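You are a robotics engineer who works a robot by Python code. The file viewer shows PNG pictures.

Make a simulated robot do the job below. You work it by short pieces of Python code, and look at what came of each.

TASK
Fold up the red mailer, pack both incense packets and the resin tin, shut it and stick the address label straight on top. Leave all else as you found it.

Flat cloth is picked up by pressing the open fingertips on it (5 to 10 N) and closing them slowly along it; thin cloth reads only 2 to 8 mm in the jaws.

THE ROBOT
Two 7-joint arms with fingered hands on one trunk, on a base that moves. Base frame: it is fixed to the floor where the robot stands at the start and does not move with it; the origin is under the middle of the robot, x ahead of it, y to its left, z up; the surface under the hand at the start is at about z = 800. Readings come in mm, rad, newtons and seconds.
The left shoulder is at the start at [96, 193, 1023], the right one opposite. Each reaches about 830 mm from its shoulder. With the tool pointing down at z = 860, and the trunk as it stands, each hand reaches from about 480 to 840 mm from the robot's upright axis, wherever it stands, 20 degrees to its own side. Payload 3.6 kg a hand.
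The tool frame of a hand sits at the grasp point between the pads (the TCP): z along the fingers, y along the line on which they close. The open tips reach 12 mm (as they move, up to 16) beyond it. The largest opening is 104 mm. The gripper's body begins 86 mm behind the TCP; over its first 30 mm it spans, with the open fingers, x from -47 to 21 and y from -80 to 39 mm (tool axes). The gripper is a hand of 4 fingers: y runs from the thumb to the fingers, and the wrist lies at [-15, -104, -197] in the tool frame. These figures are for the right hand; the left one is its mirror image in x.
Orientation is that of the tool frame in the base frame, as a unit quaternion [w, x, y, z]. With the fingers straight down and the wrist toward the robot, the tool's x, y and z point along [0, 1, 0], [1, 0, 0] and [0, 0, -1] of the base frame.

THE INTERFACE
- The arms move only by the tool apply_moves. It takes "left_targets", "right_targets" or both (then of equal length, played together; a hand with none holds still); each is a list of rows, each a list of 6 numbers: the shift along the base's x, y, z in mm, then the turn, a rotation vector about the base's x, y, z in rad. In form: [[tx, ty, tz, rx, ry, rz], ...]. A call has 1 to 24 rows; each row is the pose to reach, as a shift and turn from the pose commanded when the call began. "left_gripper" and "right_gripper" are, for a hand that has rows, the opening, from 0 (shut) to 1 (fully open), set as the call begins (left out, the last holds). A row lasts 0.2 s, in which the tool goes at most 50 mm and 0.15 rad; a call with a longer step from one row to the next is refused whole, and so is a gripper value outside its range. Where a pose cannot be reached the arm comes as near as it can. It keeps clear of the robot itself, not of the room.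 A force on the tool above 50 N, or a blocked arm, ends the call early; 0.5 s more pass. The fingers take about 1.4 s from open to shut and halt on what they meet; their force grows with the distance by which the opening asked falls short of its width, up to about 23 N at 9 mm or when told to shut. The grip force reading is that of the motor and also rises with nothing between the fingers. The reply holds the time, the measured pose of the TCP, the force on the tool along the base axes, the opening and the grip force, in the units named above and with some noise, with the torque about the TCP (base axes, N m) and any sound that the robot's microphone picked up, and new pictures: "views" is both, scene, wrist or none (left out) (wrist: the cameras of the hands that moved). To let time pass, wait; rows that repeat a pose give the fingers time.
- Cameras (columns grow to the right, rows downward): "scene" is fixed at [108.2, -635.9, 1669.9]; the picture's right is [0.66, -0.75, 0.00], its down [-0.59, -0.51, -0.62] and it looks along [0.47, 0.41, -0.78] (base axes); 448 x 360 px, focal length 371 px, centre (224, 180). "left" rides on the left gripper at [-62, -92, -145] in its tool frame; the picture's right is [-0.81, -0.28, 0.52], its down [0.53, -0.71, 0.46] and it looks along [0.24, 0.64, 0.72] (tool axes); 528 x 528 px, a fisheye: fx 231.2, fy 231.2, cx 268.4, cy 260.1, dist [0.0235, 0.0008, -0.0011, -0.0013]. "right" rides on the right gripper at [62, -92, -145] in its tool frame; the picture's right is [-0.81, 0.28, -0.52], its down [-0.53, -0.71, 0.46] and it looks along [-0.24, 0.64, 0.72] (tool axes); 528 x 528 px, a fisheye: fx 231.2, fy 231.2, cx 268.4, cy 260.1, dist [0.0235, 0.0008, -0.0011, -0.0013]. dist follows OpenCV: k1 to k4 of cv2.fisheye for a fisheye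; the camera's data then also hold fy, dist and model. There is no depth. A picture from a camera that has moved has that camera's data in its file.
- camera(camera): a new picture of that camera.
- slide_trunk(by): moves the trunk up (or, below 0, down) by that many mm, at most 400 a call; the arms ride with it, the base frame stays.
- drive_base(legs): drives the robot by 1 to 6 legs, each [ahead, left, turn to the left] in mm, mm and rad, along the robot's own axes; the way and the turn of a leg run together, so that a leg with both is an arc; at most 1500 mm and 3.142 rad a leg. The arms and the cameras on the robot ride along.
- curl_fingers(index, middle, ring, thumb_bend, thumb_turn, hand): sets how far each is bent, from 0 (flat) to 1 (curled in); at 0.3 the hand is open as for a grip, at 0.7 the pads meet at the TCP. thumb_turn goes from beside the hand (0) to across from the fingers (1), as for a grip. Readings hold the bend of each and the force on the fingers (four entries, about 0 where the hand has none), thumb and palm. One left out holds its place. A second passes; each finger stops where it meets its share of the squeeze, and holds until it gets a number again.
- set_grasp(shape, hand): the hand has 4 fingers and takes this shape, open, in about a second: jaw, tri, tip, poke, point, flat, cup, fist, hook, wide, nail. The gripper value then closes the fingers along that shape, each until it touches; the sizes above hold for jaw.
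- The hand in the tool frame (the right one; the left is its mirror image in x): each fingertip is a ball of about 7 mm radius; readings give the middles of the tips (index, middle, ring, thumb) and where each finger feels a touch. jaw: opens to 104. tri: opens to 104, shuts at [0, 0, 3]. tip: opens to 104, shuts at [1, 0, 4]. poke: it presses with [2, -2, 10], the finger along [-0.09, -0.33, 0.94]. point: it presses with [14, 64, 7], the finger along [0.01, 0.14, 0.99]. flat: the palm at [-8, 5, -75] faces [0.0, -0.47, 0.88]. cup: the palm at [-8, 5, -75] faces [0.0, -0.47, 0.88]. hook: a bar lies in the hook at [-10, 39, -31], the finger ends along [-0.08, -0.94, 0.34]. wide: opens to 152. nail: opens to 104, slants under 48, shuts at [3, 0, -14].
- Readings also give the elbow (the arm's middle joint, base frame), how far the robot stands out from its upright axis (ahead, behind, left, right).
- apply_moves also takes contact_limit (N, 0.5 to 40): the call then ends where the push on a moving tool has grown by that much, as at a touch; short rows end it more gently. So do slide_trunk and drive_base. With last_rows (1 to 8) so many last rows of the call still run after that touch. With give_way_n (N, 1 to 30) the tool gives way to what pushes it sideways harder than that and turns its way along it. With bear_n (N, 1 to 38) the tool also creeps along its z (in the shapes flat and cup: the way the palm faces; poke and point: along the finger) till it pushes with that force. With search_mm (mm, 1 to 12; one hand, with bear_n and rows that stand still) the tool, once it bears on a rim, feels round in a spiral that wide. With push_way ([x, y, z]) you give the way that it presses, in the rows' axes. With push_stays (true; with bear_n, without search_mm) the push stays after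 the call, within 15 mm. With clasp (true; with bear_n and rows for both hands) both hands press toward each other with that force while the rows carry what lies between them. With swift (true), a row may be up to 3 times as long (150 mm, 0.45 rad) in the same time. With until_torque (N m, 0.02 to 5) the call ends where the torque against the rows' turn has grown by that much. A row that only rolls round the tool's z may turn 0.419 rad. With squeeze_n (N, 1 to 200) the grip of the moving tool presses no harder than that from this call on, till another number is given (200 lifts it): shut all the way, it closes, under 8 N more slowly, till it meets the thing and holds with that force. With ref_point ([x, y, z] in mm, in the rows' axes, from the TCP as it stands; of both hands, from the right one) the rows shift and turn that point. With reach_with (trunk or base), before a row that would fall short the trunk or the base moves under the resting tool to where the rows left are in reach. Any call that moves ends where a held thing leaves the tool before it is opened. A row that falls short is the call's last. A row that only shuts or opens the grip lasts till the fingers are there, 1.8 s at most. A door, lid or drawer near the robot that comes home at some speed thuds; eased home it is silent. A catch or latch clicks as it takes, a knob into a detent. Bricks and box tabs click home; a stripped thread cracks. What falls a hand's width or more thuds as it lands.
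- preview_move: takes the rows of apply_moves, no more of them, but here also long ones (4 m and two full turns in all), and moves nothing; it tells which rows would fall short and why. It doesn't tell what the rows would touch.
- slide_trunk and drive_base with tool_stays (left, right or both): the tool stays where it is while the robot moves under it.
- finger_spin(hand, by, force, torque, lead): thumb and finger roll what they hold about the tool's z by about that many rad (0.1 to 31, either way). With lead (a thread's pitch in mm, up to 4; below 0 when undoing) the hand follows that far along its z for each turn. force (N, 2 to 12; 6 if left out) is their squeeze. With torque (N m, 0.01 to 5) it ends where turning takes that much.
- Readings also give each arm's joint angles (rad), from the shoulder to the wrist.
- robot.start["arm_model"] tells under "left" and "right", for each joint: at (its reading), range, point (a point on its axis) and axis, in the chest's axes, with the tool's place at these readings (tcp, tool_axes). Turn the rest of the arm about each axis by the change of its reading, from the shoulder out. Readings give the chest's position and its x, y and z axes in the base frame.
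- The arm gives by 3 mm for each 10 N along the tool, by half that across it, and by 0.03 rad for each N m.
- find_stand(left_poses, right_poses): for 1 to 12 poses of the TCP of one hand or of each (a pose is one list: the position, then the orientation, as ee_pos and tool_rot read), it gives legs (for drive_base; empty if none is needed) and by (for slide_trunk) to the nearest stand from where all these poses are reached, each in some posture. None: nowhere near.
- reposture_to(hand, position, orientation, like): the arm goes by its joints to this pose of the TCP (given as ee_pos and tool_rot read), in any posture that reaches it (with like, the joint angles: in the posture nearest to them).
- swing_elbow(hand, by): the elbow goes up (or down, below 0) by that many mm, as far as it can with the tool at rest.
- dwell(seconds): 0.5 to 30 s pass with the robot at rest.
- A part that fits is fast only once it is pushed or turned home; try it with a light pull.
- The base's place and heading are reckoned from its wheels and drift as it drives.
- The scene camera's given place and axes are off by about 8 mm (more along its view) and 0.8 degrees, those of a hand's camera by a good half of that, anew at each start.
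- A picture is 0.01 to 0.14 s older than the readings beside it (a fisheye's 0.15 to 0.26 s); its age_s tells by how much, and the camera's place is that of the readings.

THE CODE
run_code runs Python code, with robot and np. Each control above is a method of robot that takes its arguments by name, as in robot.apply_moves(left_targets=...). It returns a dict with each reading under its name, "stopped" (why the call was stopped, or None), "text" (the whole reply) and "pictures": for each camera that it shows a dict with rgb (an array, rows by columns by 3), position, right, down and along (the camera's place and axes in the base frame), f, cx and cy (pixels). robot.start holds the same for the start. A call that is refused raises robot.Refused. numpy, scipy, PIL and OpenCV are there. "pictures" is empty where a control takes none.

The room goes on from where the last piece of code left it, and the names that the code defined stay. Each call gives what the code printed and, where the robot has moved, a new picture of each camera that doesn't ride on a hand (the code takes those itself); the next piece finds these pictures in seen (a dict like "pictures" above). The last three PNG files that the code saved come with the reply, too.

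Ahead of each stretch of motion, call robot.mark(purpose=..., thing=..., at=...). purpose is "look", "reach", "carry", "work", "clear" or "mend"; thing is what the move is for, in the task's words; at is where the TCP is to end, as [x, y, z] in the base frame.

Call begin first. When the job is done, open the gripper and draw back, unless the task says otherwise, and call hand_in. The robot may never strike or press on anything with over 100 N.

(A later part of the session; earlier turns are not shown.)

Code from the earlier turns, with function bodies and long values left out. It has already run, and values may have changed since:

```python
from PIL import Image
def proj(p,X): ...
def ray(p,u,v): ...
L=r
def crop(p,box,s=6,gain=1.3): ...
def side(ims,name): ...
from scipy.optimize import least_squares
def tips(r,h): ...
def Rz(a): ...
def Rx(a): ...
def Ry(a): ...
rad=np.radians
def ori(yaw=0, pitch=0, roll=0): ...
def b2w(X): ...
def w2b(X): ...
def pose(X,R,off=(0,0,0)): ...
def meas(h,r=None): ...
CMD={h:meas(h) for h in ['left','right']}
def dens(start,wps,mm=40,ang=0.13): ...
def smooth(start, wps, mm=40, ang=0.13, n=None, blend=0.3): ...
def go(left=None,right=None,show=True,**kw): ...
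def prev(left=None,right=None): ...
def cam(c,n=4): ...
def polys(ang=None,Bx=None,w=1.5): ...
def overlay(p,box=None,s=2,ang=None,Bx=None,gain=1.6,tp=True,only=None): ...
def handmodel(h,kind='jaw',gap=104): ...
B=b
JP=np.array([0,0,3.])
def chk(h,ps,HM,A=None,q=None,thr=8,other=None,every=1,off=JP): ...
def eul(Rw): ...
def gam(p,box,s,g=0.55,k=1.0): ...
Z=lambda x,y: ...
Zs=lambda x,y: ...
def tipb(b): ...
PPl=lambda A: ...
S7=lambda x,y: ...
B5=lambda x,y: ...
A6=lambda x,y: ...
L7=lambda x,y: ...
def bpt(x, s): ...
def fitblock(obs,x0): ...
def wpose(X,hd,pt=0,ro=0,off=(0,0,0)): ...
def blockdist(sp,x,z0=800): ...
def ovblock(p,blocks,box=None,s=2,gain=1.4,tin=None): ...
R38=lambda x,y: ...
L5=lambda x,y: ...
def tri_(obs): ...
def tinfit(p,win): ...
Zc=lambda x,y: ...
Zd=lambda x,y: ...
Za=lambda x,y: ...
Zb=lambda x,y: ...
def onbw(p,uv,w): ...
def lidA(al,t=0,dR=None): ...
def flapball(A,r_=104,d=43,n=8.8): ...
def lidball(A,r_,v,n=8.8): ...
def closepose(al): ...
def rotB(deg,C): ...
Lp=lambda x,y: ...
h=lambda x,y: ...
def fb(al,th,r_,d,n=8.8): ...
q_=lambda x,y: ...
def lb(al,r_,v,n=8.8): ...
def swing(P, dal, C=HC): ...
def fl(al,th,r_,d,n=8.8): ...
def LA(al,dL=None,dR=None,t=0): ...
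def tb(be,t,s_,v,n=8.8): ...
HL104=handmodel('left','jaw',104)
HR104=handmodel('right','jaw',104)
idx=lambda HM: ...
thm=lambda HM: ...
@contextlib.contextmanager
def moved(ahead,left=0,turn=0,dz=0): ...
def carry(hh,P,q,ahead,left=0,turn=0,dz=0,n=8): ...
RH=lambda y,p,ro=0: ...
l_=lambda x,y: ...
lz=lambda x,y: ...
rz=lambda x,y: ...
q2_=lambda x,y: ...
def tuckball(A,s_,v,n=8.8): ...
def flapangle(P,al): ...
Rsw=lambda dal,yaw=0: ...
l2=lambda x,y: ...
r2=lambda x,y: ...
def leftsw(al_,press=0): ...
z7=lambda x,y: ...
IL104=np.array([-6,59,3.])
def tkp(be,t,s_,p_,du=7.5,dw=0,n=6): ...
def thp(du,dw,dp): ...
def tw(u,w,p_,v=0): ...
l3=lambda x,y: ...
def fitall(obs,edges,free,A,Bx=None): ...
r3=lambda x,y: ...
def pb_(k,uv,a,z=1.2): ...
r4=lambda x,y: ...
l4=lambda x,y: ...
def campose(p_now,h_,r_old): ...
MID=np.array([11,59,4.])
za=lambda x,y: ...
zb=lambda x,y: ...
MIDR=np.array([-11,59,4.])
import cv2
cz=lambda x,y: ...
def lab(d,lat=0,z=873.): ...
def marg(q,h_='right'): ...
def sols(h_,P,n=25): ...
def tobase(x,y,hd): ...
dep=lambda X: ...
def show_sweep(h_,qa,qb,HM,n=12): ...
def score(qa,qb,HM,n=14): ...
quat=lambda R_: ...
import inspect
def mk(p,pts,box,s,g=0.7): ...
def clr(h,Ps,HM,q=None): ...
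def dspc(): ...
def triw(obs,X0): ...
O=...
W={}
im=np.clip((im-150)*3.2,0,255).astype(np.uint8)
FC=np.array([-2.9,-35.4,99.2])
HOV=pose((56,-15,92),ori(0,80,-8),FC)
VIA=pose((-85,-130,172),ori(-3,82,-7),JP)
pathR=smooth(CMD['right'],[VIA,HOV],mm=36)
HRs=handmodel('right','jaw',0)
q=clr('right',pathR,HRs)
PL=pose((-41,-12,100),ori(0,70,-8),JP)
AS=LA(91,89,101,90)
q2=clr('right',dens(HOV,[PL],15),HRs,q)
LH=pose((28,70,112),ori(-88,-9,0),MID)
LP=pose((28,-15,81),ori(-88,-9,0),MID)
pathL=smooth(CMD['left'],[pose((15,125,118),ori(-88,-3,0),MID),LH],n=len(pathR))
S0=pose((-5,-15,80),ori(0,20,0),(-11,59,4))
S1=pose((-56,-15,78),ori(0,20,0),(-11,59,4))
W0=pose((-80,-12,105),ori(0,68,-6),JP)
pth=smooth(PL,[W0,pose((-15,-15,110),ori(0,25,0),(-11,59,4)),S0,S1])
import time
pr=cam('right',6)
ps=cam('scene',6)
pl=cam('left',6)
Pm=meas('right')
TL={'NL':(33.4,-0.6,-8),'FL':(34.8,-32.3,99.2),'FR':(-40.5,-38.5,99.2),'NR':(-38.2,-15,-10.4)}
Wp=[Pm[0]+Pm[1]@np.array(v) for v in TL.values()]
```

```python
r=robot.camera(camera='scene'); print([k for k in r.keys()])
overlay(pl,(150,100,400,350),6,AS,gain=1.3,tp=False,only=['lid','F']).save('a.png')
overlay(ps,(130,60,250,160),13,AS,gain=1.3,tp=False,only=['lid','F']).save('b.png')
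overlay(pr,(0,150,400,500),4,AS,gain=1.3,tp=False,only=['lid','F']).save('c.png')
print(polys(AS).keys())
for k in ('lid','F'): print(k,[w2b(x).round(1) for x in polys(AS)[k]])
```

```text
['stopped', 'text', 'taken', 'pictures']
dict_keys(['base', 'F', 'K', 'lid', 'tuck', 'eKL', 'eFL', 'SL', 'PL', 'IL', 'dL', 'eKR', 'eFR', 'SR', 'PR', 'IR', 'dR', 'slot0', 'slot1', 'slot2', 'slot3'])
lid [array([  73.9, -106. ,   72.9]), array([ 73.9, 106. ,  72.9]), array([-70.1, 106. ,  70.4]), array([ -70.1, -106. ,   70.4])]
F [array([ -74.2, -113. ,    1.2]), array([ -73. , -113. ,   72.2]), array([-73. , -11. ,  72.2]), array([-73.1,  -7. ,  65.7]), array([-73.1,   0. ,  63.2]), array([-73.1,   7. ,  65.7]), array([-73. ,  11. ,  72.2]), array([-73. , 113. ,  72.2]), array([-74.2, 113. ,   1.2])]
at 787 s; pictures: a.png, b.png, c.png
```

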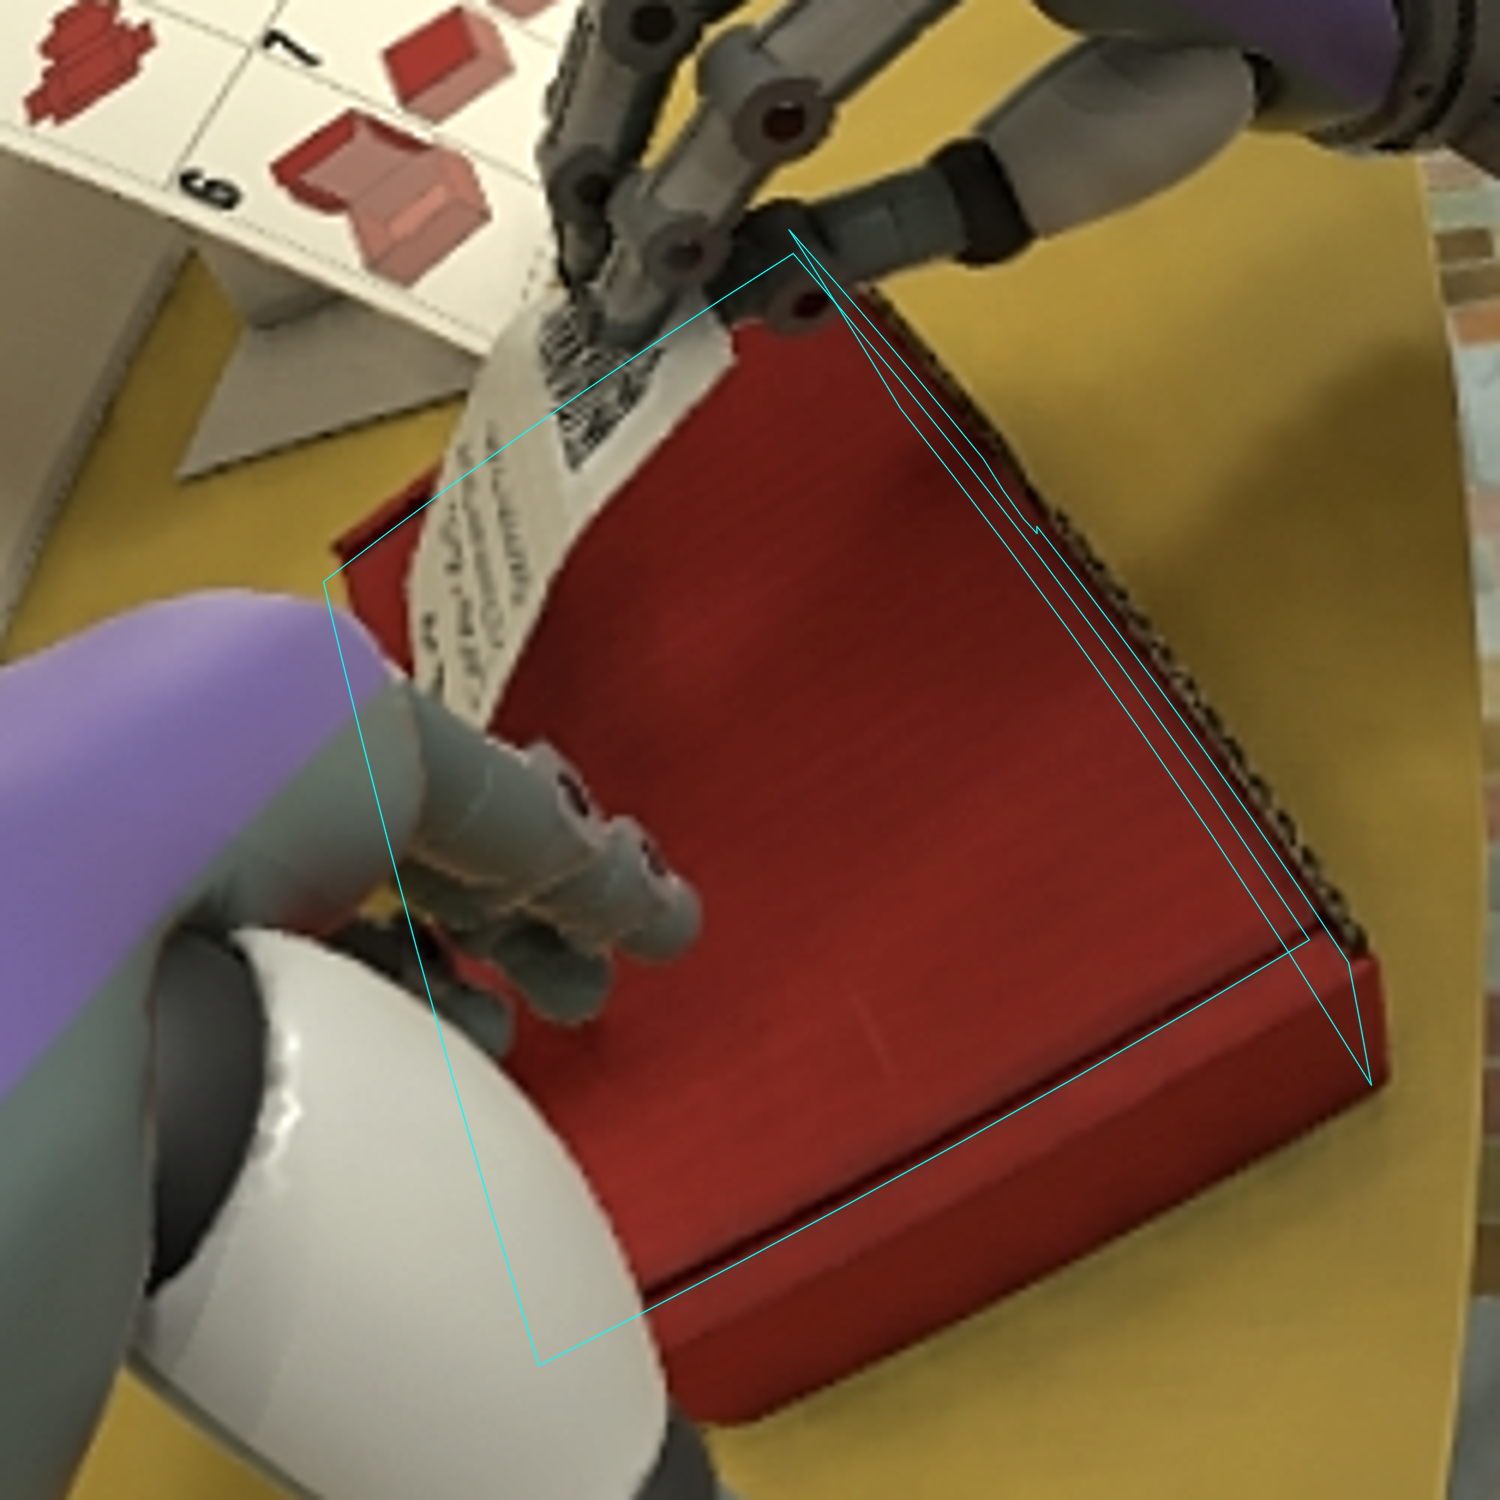

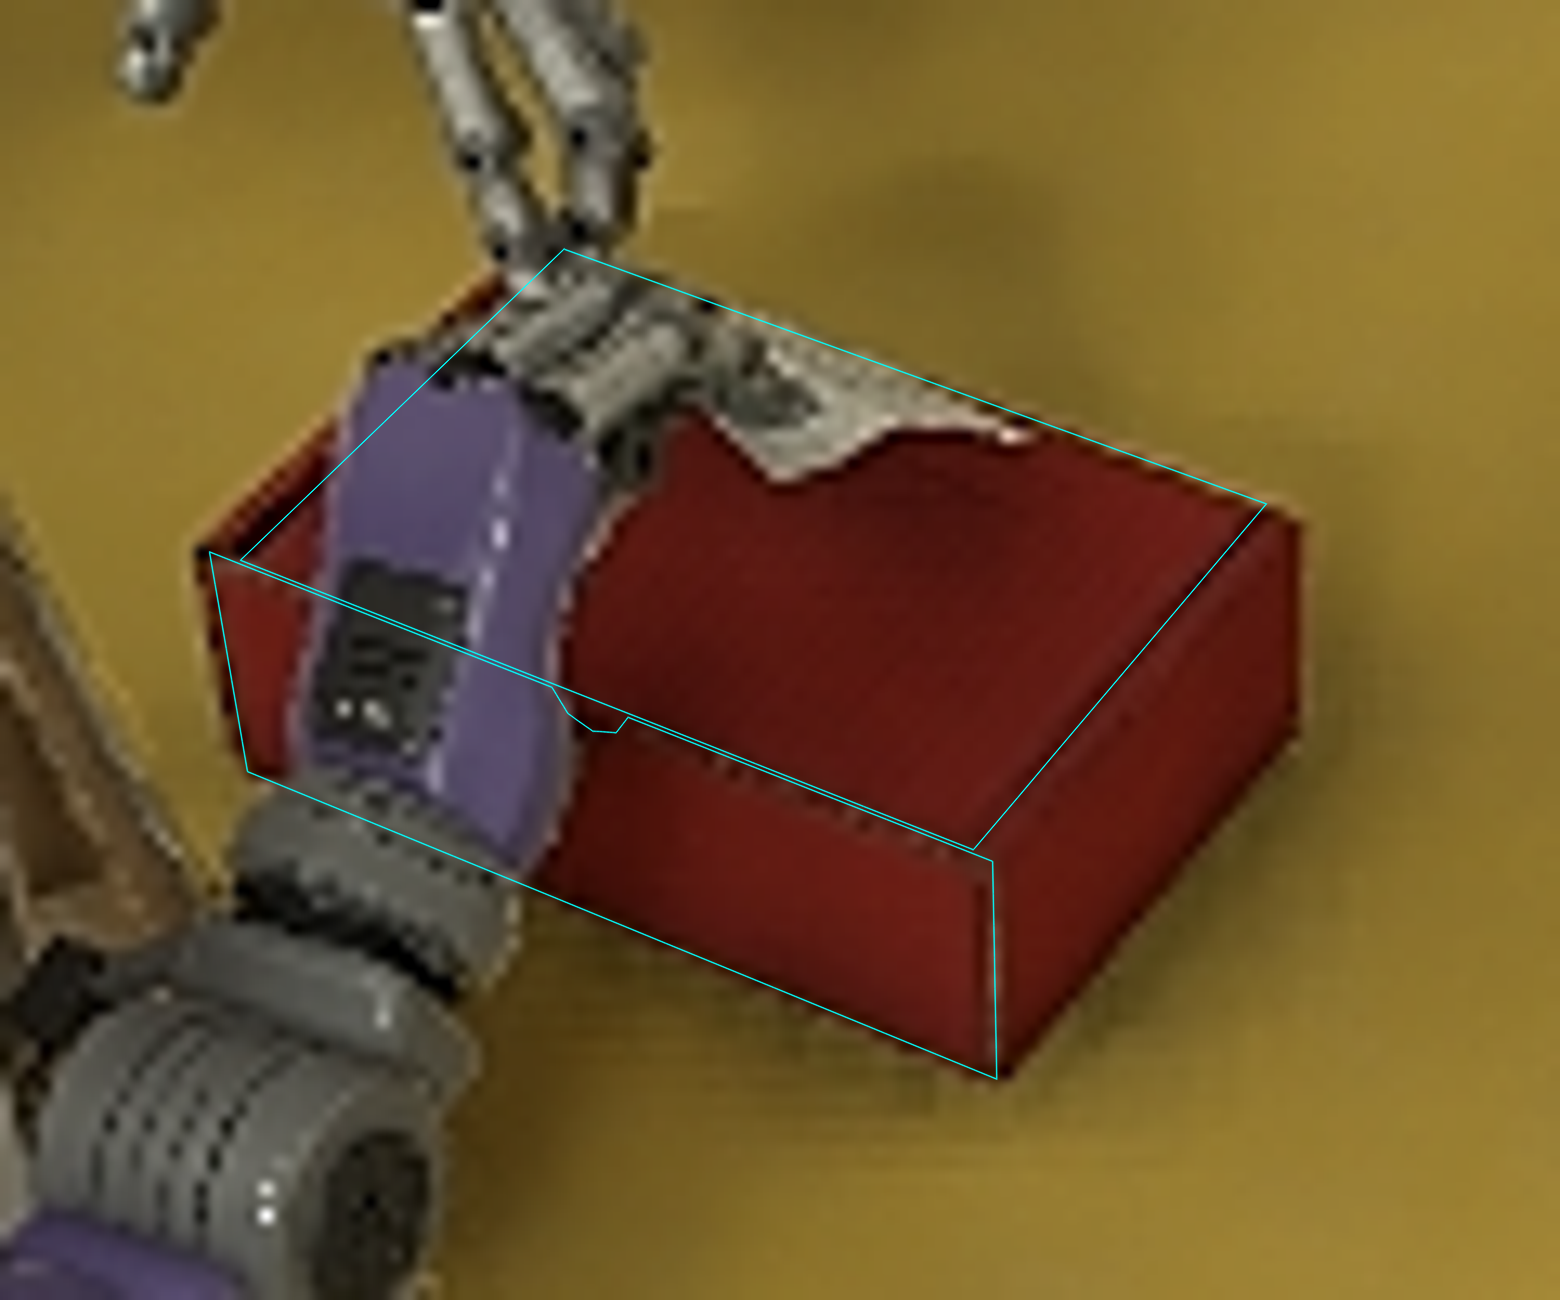

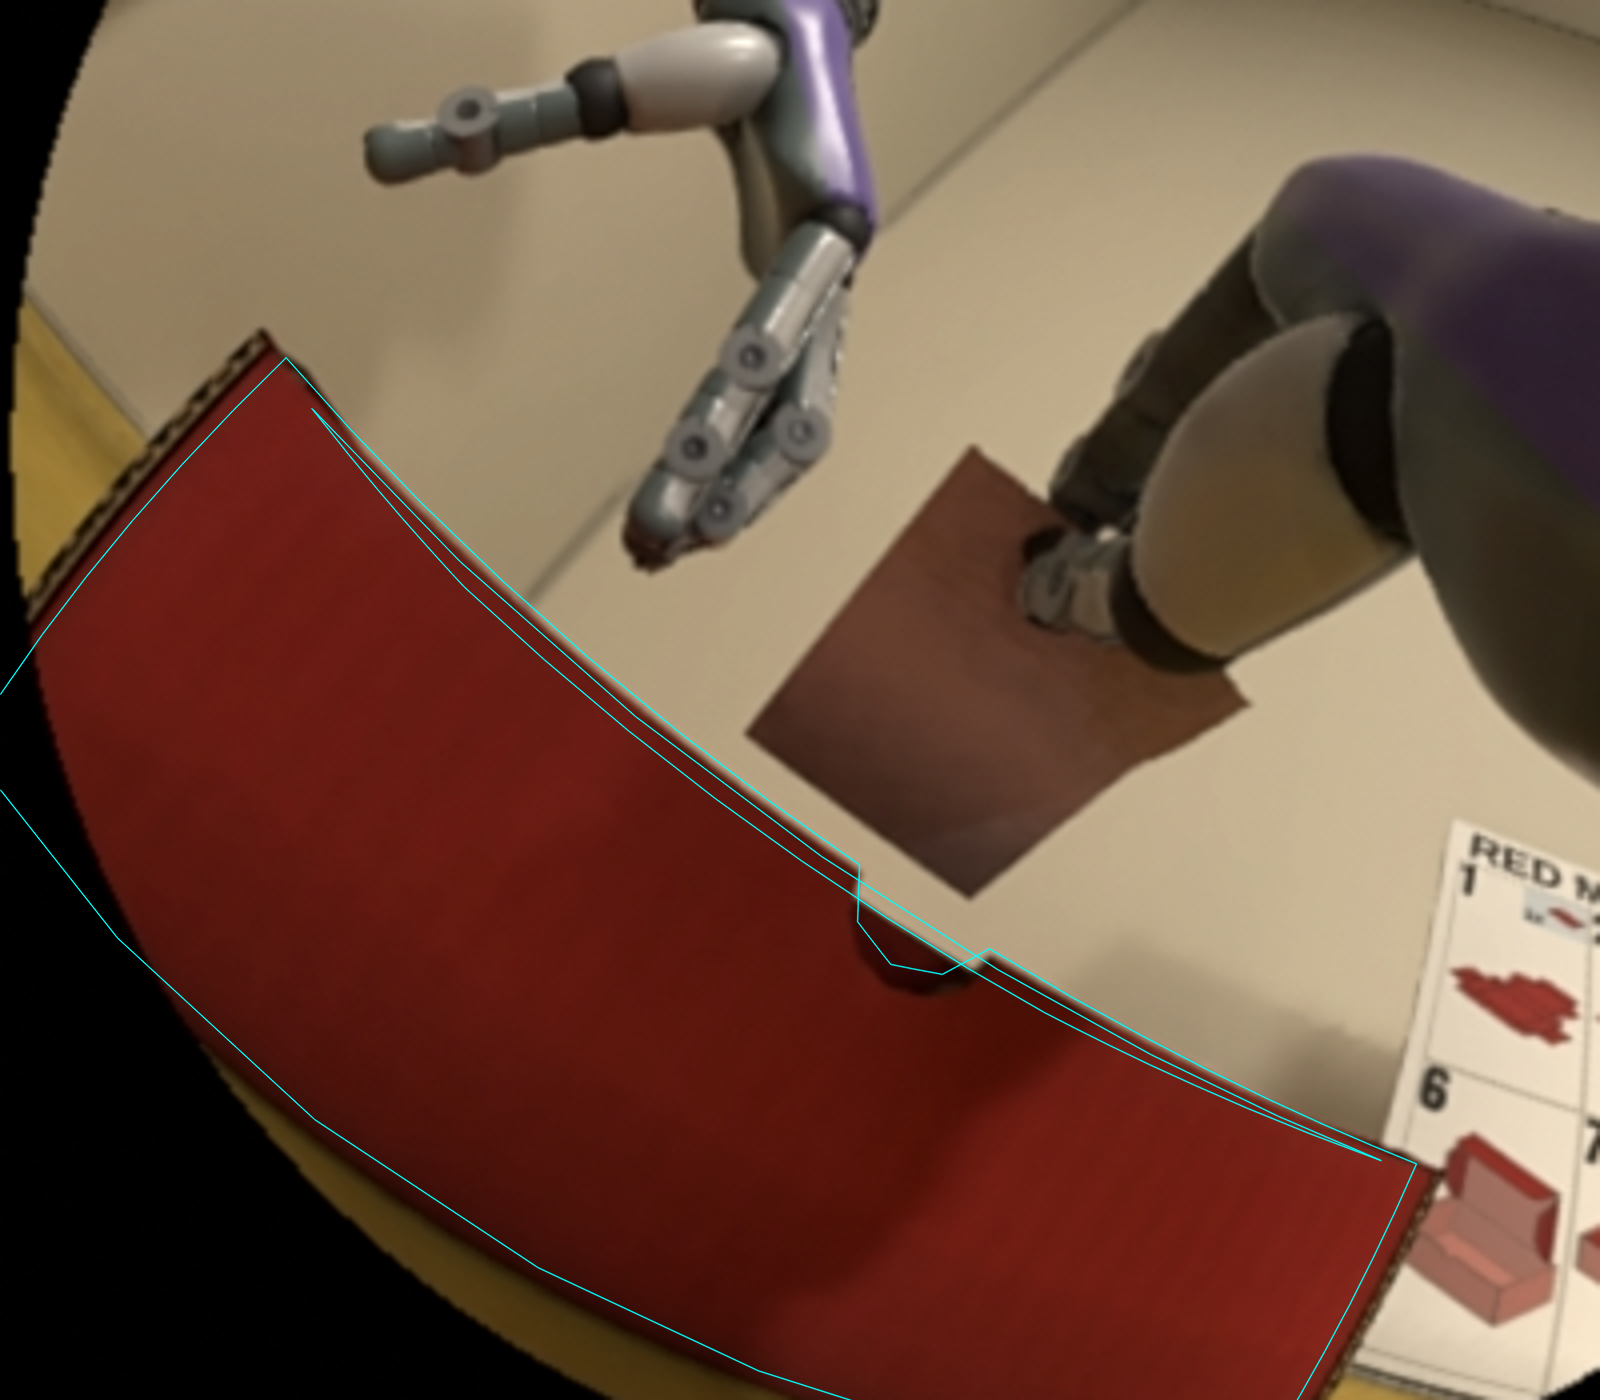

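```python
def px(box,s,pts): return [np.array([box[0]+a/s-0.5,box[1]+b/s-0.5]) for a,b in pts]
def lchain(x,Wd=76.,Ln=115.,L0=36.):
    X=np.array(x[:3]); R=Rz(rad(x[3]))@Rx(rad(x[5]))@Ry(rad(x[4])); Ls=[L0]+[(Ln-L0)/3]*3
    Lf=[X+R@[0,Wd/2,0]]; Rg=[X-R@[0,Wd/2,0]]; Rs=[R]
    for i,l in enumerate(Ls):
        if i>0:
            R=R@Ry(rad(x[5+i]))@Rx(rad(x[9])/3); Rs.append(R)
        X=X+R@[l,0,0]; Lf.append(X+R@[0,Wd/2,0]); Rg.append(X-R@[0,Wd/2,0])
    return np.array(Lf),np.array(Rg),Rs
def pdist(C,q):
    a,b=C[:-1],C[1:]; d=b-a; t=np.clip(((q-a)*d).sum(1)/(d*d).sum(1),0,1); e=q-(a+d*t[:,None]); i=np.argmin((e*e).sum(1))
    return np.sign(d[i,0]*e[i,1]-d[i,1]*e[i,0])*np.linalg.norm(e[i])
def dn(P): return np.concatenate([np.linspace(a,b,5)[:-1] for a,b in zip(P,P[1:])]+[P[-1:]])
def lfit(cs,es,x0,wt=None):
    def res(x):
        Lf,Rg,_=lchain(x,x[10],x[11]); K={'NL':Lf[0],'FL':Lf[-1],'NR':Rg[0],'FR':Rg[-1]}; o=[]
        sh={id(p):x[12+2*i:14+2*i] for i,p in enumerate(cams_)}
        for p,k,q in cs: o+=list(proj(p,b2w(K[k]))+sh[id(p)]-q)
        for p,k,q in es: o.append(pdist(proj(p,np.array([b2w(X) for X in dn(Lf if k=='L' else Rg)]))+sh[id(p)],q))
        return np.r_[o,(x[10]-76)*0.5,(x[11]-115)*0.5,x[9]*0.05,x[12:]*0.5]
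    cams_=[]; [cams_.append(p) for p,_,_ in cs+es if not any(p is c for c in cams_)]
    s=least_squares(res,np.r_[x0,76,115,np.zeros(2*len(cams_))]); x=s.x; Lf,Rg,Rs=lchain(x,x[10],x[11])
    sd=np.sqrt(np.diag(np.linalg.pinv(s.jac.T@s.jac)))*max(0.3,np.std(s.fun))
    print('x',x.round(1)); print('sd',sd.round(1)); print('res',s.fun.round(1)); print('L',Lf.round(1).tolist()); print('R',Rg.round(1).tolist())
    d=Lf[-1]-Rg[-1]; print('far edge yaw',np.degrees(np.arctan2(-d[0],d[1])).round(2),'roll',np.degrees(np.arcsin(d[2]/x[10])).round(2))
    return x
bR=(120,180); bL=(150,100); bS=(130,60)
cs=[(pr,k,q) for k,q in zip(['NL','FL','FR','NR'],px(bR,6,[(740,488),(398,918),(735,1170),(1157,877)]))]+[(pl,'NL',px(bL,6,[(738,358)])[0])]+[(ps,k,q) for k,q in zip(['NR','FR'],px(bS,13,[(782,487),(1042,437)]))]
es=[(pr,'L',q) for q in px(bR,6,[(640,606),(540,738),(470,828)])]+[(pr,'R',q) for q in px(bR,6,[(1080,925),(1000,963),(900,1037),(820,1102)])]
es+=[(pl,'L',q) for q in px(bL,6,[(680,428),(600,510),(560,570),(520,660),(490,725)])]+[(pl,'R',q) for q in px(bL,6,[(515,318),(470,392),(440,470),(408,580),(412,660)])]
es+=[(ps,'R',q) for q in px(bS,13,[(840,465),(895,432),(950,430),(1000,442)])]
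xl=lfit(cs,es,[-46,-10,140,0,15,0,15,8,3,0])
TCPn=campose(pr) if False else None
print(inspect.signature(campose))
```

```text
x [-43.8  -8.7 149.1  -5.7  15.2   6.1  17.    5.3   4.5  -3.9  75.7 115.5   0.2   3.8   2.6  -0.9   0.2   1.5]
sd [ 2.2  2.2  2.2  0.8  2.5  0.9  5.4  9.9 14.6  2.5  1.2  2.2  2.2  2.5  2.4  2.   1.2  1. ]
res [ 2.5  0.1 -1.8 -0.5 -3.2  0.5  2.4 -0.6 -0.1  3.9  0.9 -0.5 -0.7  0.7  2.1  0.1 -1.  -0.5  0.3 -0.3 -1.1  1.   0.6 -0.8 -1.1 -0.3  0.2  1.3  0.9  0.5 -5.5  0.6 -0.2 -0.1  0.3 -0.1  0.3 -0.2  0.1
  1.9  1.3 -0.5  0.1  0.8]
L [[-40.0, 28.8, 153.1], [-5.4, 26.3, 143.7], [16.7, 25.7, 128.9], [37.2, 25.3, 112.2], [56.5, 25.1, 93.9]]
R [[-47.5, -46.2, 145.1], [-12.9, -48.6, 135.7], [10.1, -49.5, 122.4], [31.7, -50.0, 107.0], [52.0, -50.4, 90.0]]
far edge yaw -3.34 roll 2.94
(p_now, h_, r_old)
at 787 s; pictures: none, as the robot has not moved
```

```python
pr=cam('right',6); ps=cam('scene',6); pl=cam('left',6)
print(pr['position'],pl['position']); print(Pm[0]+Pm[1]@[62,-92,-145])
Lf,Rg,_=lchain(xl,xl[10],xl[11]); Wp=[b2w(X) for X in list(Lf)+list(Rg)]
def mk2(p,pts,pts2,box,s,g=0.7):
    im=np.array(mk(p,pts,box,s,g))
    for X in pts2:
        uv=(proj(p,np.array(X,float))+0.5-box[:2])*s; cv2.circle(im,tuple(uv.astype(int).tolist()),5,(0,120,255),-1)
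    return Image.fromarray(im)
T2=list(tips(L,'right'))+list(tips(L,'left'))
mk2(pr,Wp,T2,(140,230,330,400),9,0.55).save('a.png')
mk2(ps,Wp,T2,(160,70,220,110),26).save('b.png')
mk2(pl,Wp,T2,(190,120,310,280),11).save('c.png')
```

```text
[553.7567  95.3898 864.4141] [ 670.4557  261.4188 1071.6657]
[551.8908 100.7822 870.5975]
at 787 s; pictures: a.png, b.png, c.png
```

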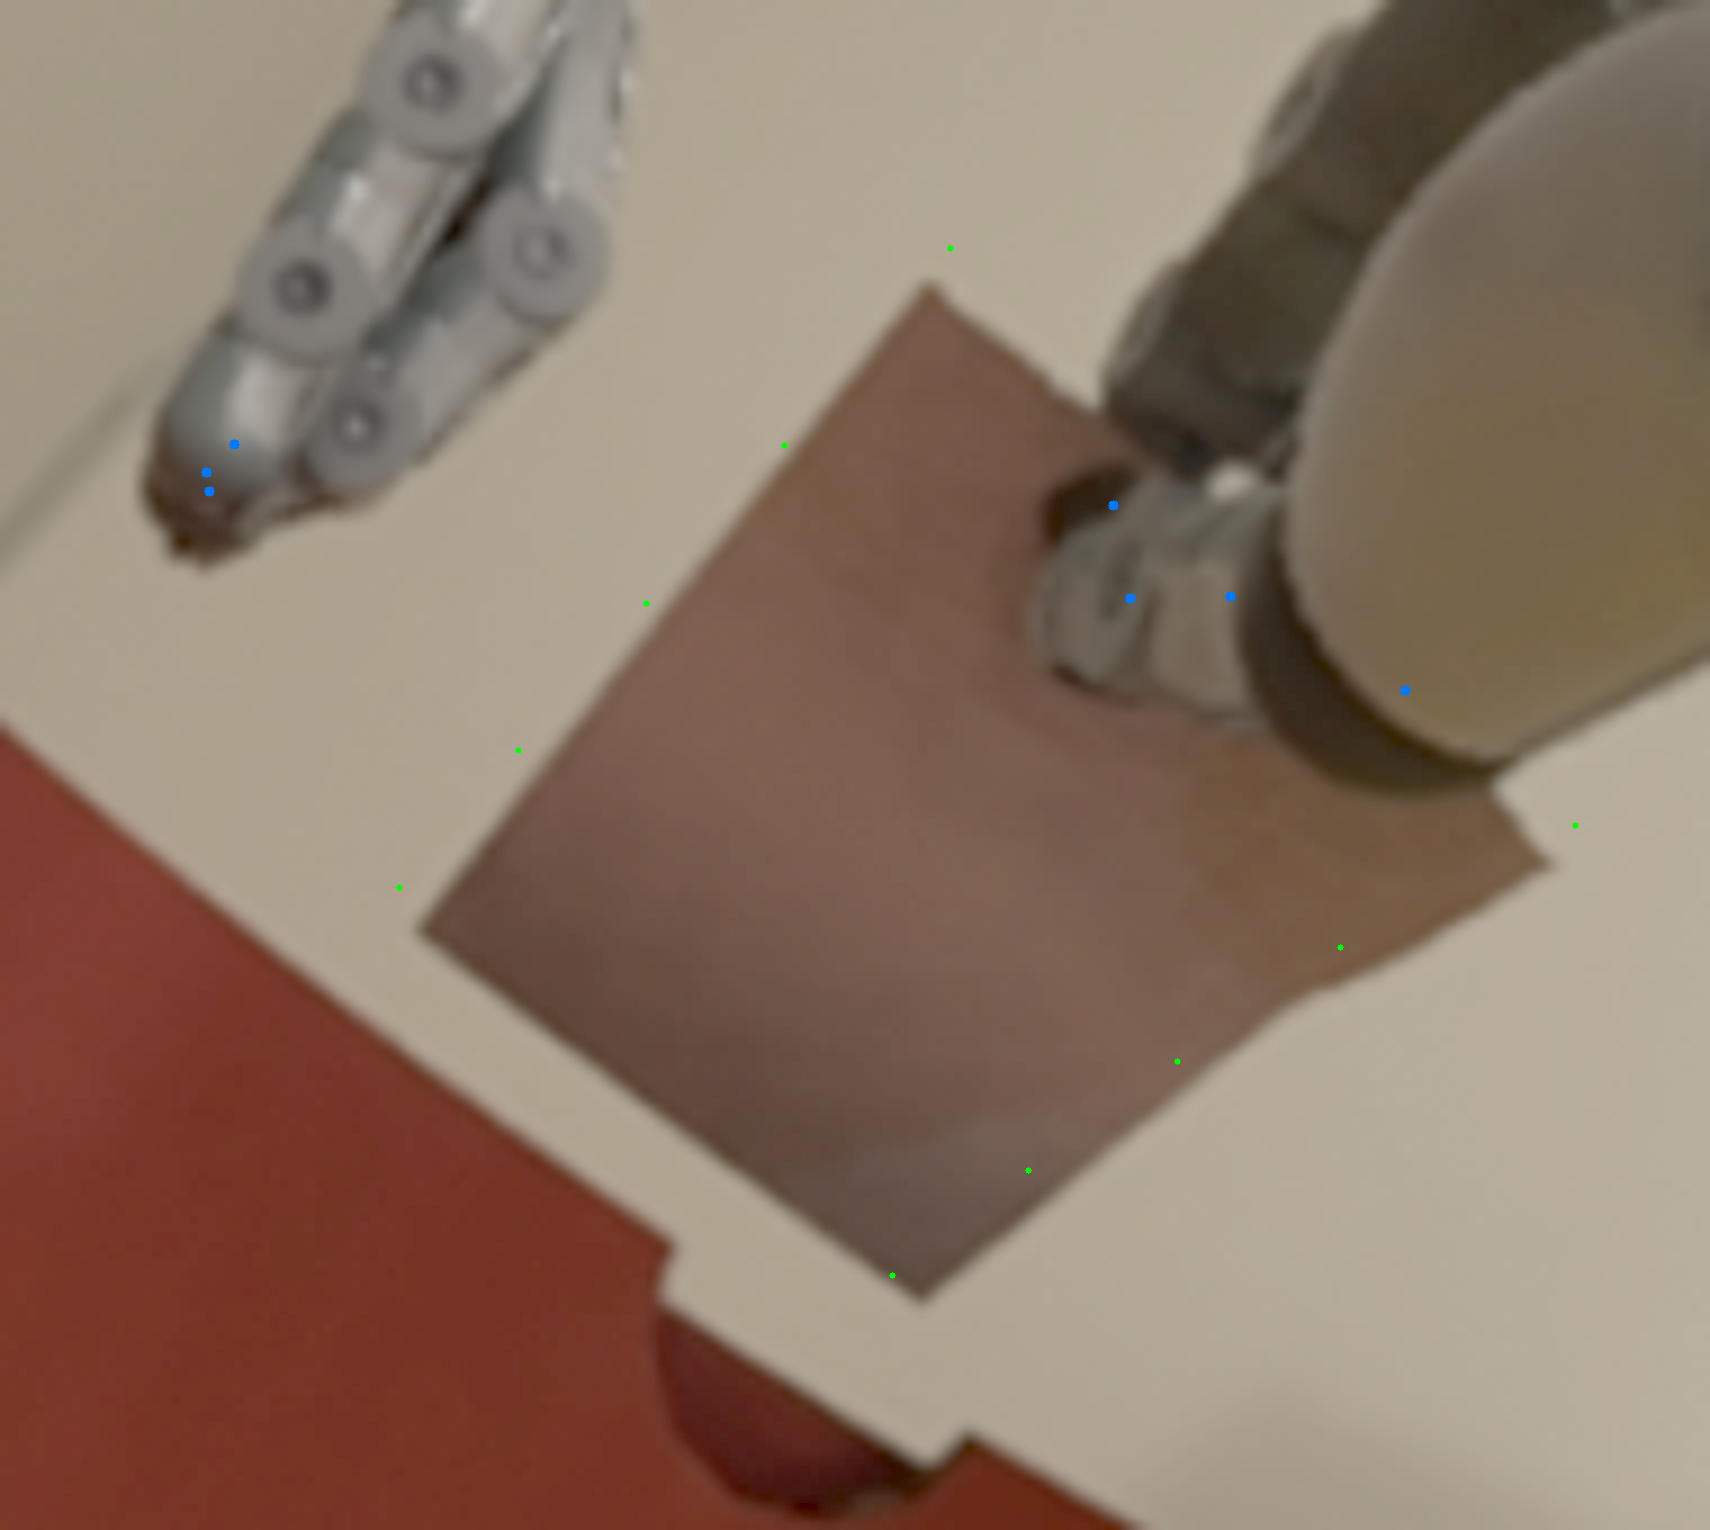

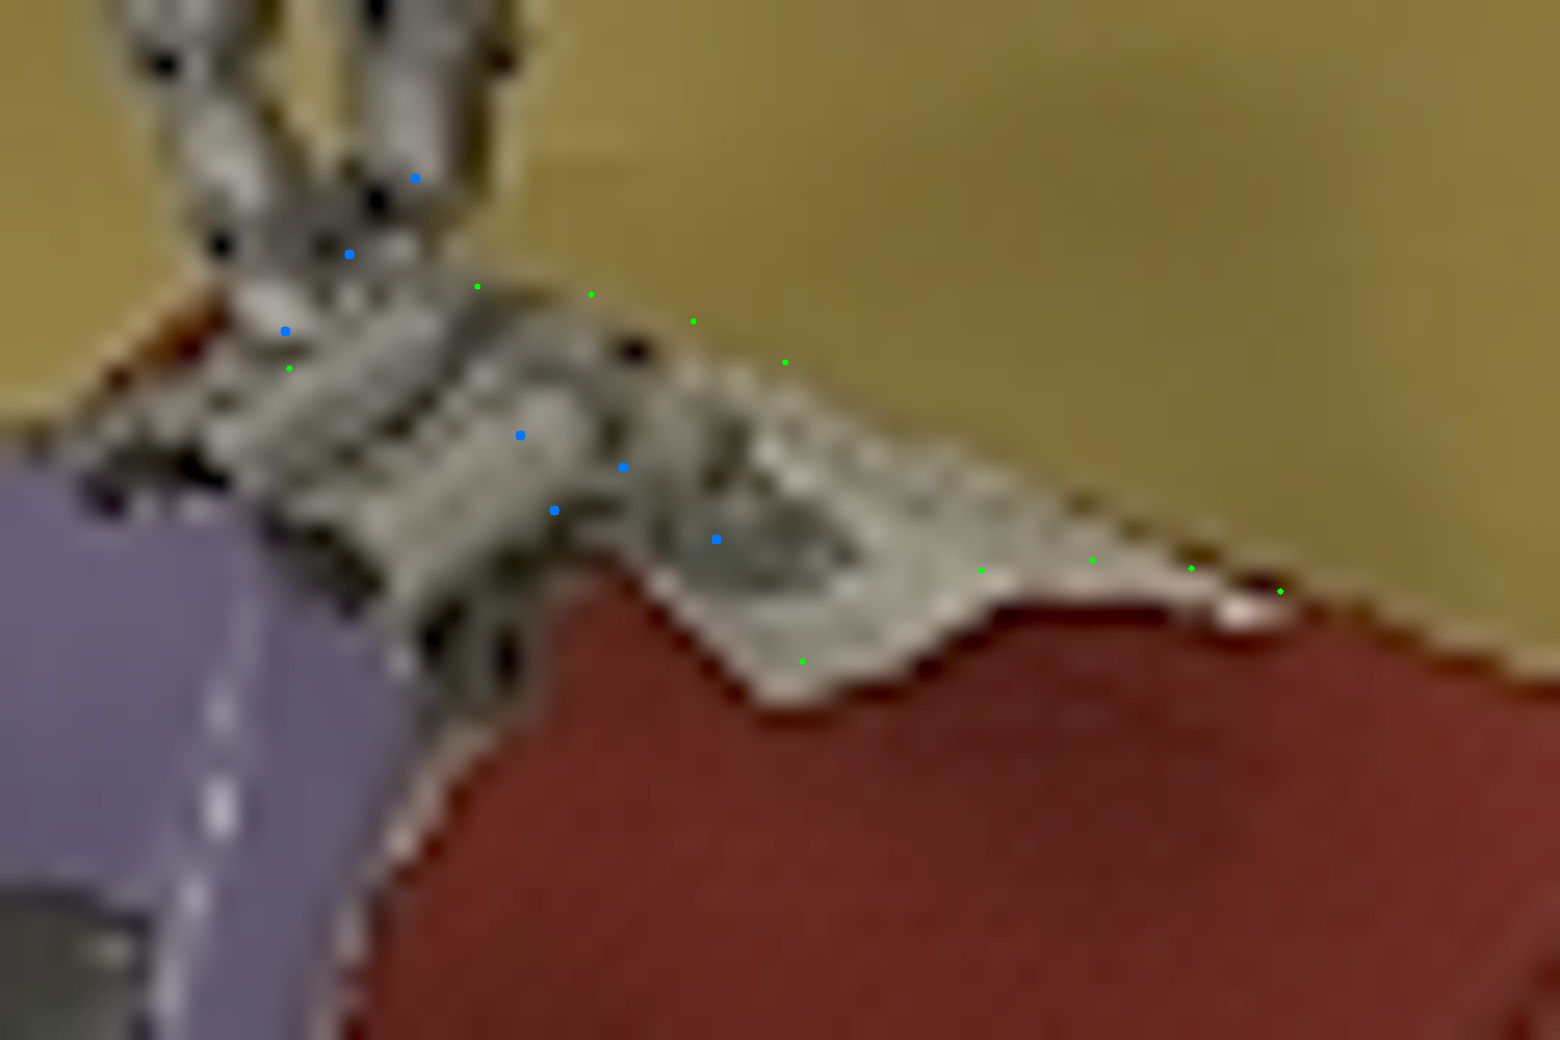

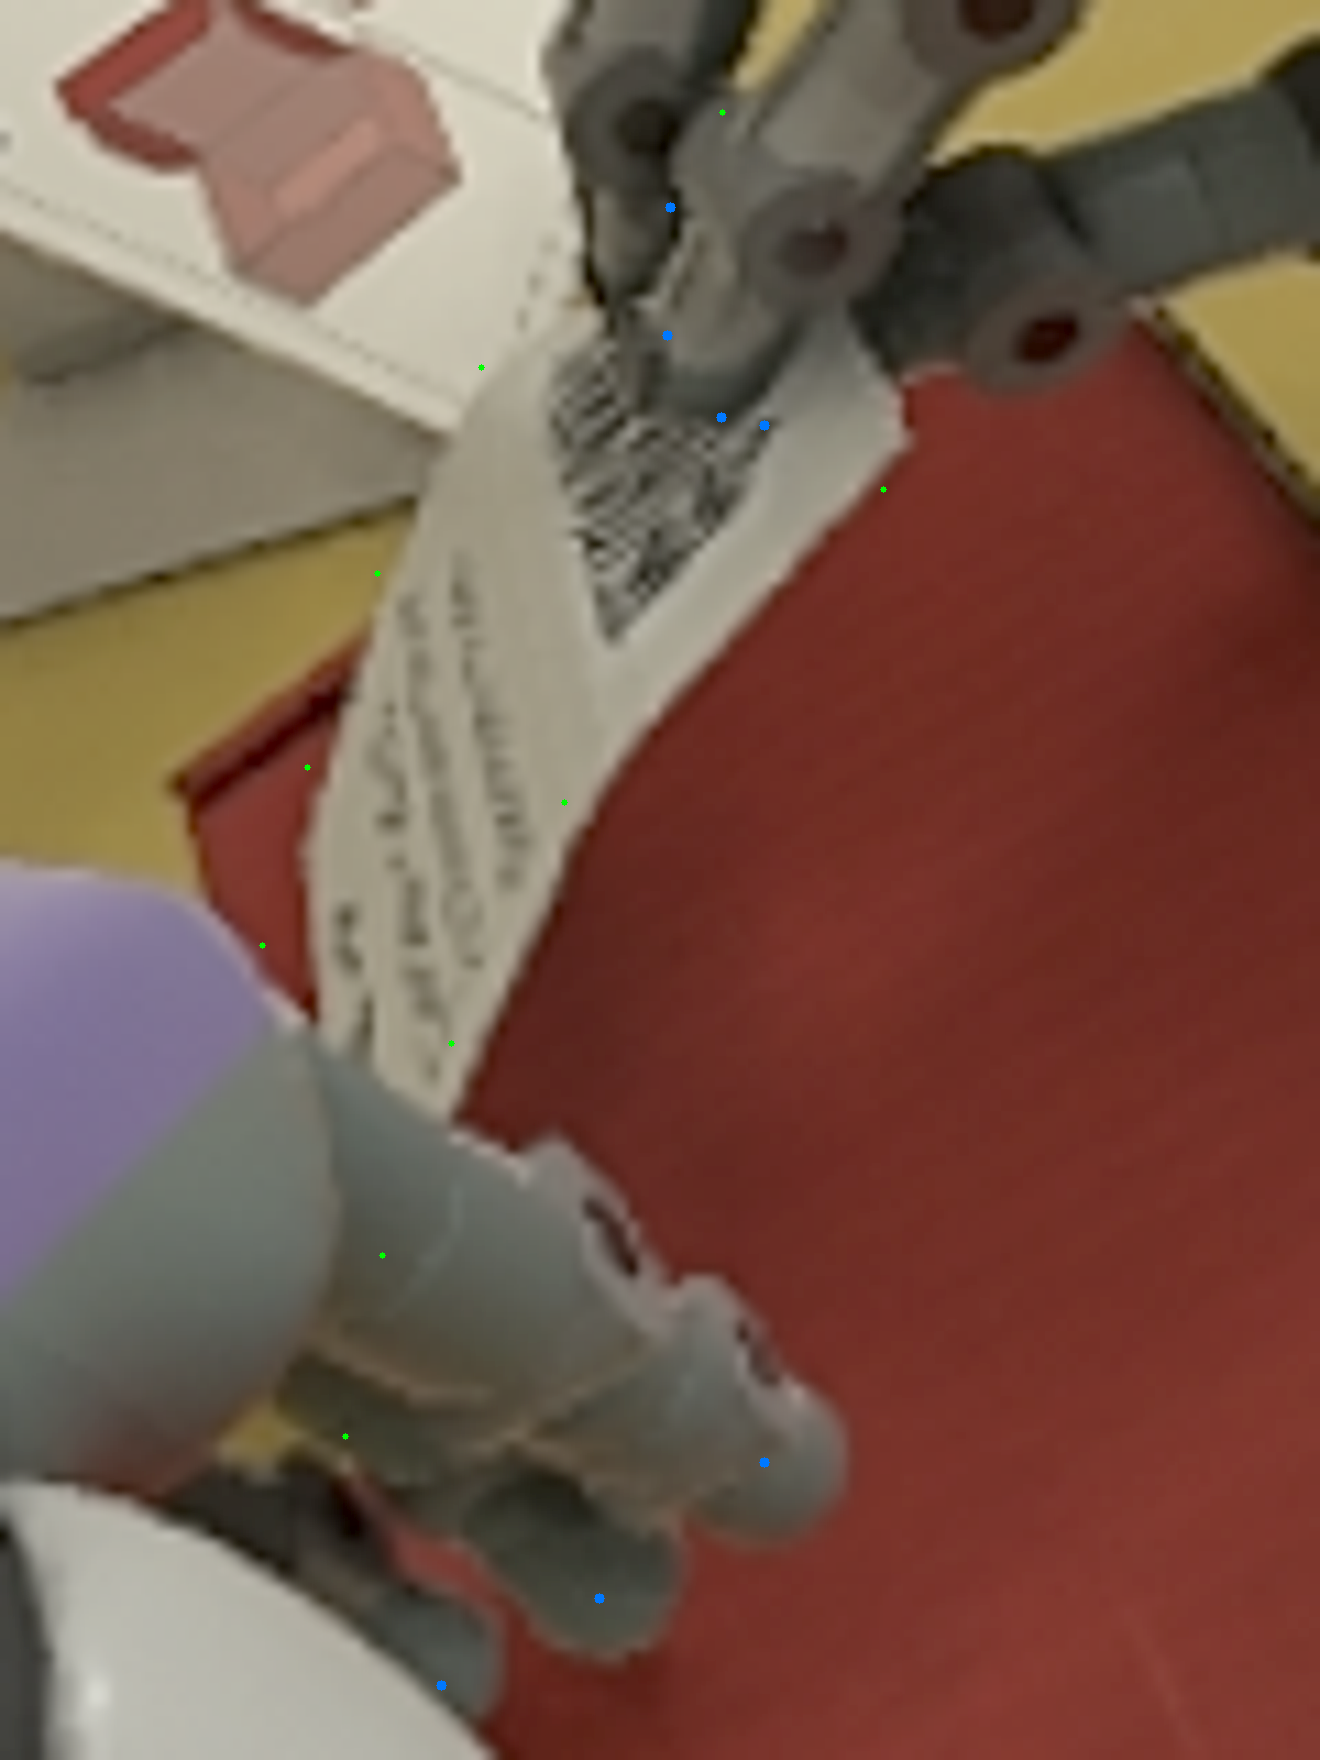

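```python
bR=(140,230); bL=(190,120); bS=(160,70)
cs=[(pr,k,q) for k,q in zip(['NL','FL','FR','NR'],px(bR,9,[(930,280),(415,930),(922,1305),(1557,866)]))]+[(pl,k,q) for k,q in zip(['NL','FR'],px(bL,11,[(912,440),(303,845)]))]+[(ps,k,q) for k,q in zip(['NR','FR'],px(bS,26,[(785,715),(1290,618)]))]
es=[(pr,'L',q) for q in px(bR,9,[(800,438),(650,625),(520,795)])]+[(pr,'R',q) for q in px(bR,9,[(1440,930),(1320,994),(1150,1118),(1030,1217)])]
es+=[(pl,'L',q) for q in px(bL,11,[(800,562),(680,692),(612,775),(560,885),(455,1110)])]+[(pl,'R',q) for q in px(bL,11,[(470,400),(420,520),(355,680)])]
es+=[(ps,'R',q) for q in px(bS,26,[(900,675),(1000,607),(1150,602)])]
xl=lfit(cs,es,[-46,-10,140,0,15,0,15,8,3,0])
Lf,Rg,_=lchain(xl,xl[10],xl[11]); Wp=[b2w(X) for X in list(Lf)+list(Rg)]
side([mk(pr,Wp,(140,230,330,400),5,0.55),mk(pl,Wp,(190,120,310,280),6)],'a.png')
```

```text
x [-45.4  -9.3 146.7  -7.4  17.8   5.6  11.5   8.9   1.4  -5.4  75.4 112.   -1.9   1.2   1.4  -4.7  -0.    0.4]
sd [1.1 1.1 1.1 0.5 1.3 0.6 3.5 5.  4.6 1.3 0.6 1.  1.1 1.2 1.2 1.  0.6 0.5]
res [-0.4  0.6 -1.  -0.2 -0.7 -0.5  1.6 -1.3  0.6  0.9 -0.4  0.3  0.3 -0.6 -0.1  0.3  0.5  0.4 -0.4  0.2  0.8  0.3 -0.3  0.4 -0.1 -0.5 -1.2 -0.2  1.3 -0.2  0.1  0.7 -0.5 -0.3 -0.3 -1.5 -0.3 -1.   0.6
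  0.7 -2.3 -0.   0.2]
L [[-40.6, 27.9, 150.4], [-6.5, 24.6, 139.4], [15.0, 23.1, 126.0], [34.2, 22.1, 109.4], [53.0, 21.0, 92.4]]
R [[-50.2, -46.5, 143.0], [-16.1, -49.8, 132.0], [6.5, -51.6, 120.7], [27.1, -52.9, 106.0], [47.4, -54.1, 90.8]]
far edge yaw -4.26 roll 1.26
at 787 s; pictures: a.png
```

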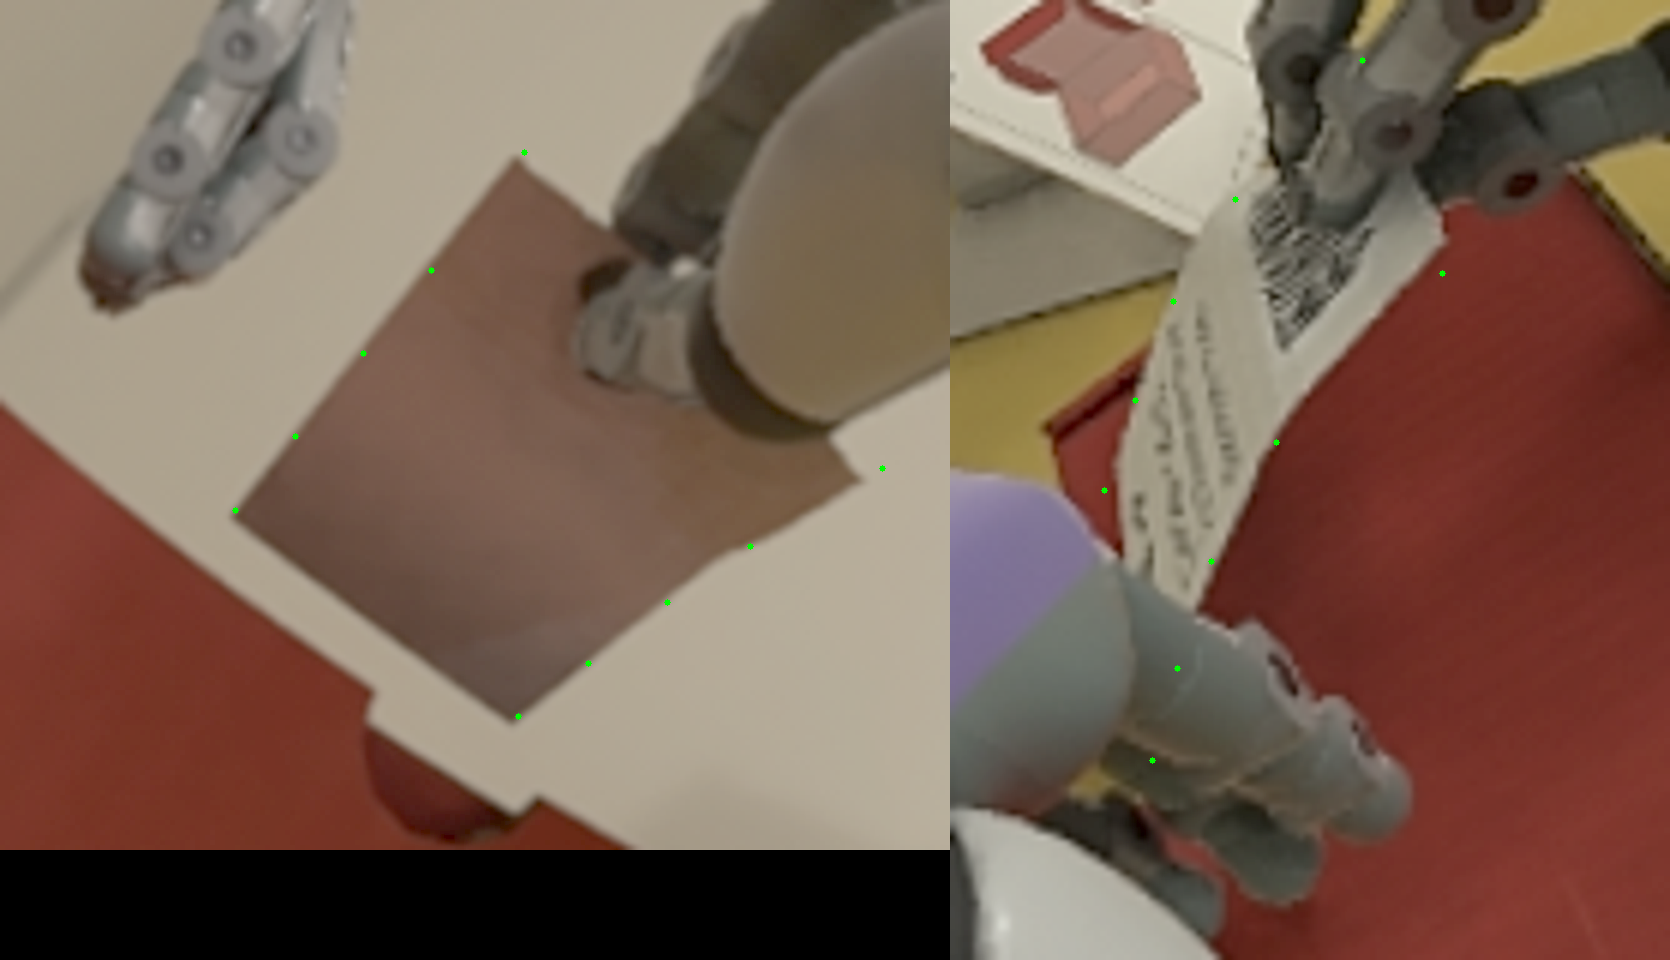

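```python
def lineyaw(p,a,b,name,rolls=(0,3,6)):
    n=Rz(-B[3])@np.cross(ray(p,*a),ray(p,*b)); n/=np.linalg.norm(n); out=[]
    for ro in rolls:
        f=lambda ps_:n@np.array([-np.sin(ps_[0])*np.cos(rad(ro)),np.cos(ps_[0])*np.cos(rad(ro)),np.sin(rad(ro))])
        out.append(round(float(np.degrees(least_squares(f,[0.]).x[0])),1))
    print(name,n.round(2),out)
print(w2b(pl['position']),w2b(pr['position']))
pl=cam('left',12)
gam(pl,(210,135,285,225),20,0.8).save('a.png')
for nm,a,b in [('near edge',(912,440),(845,315)),('barcode',(610,640),(548,400)),('far edge',(318,1010),(303,845)),('text4',(515,885),(455,560)),('text3',(478,965),(405,600))]:
    lineyaw(pl,*px(bL,11,[a,b]),nm)
lineyaw(pl,*px((150,100),6,[(1370,948),(880,288)]),'box front',(0,))
lineyaw(pr,*px(bR,9,[(415,930),(922,1305)]),'R far edge'); lineyaw(pr,*px(bR,9,[(930,280),(1557,866)]),'R near edge')
```

```text
[-43.6218 180.4958 271.6657] [-194.5083   44.7844   64.4141]
near edge [-0.99  0.07 -0.1 ] [-4.3, -4.0, -3.7]
barcode [-0.92  0.12 -0.37] [-7.3, -6.1, -4.9]
far edge [-0.82  0.13 -0.56] [-9.1, -7.1, -5.0]
text4 [-0.88  0.12 -0.45] [-7.9, -6.4, -4.9]
text3 [-0.88  0.1  -0.46] [-6.5, -4.9, -3.4]
box front [-0.99  0.02  0.16] [-0.9]
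R far edge [ 0.11  0.02 -0.99] [11.1, -17.3, -61.5]
R near edge [ 0.49  0.05 -0.87] [6.2, 0.8, -4.6]
at 787 s; pictures: a.png
```

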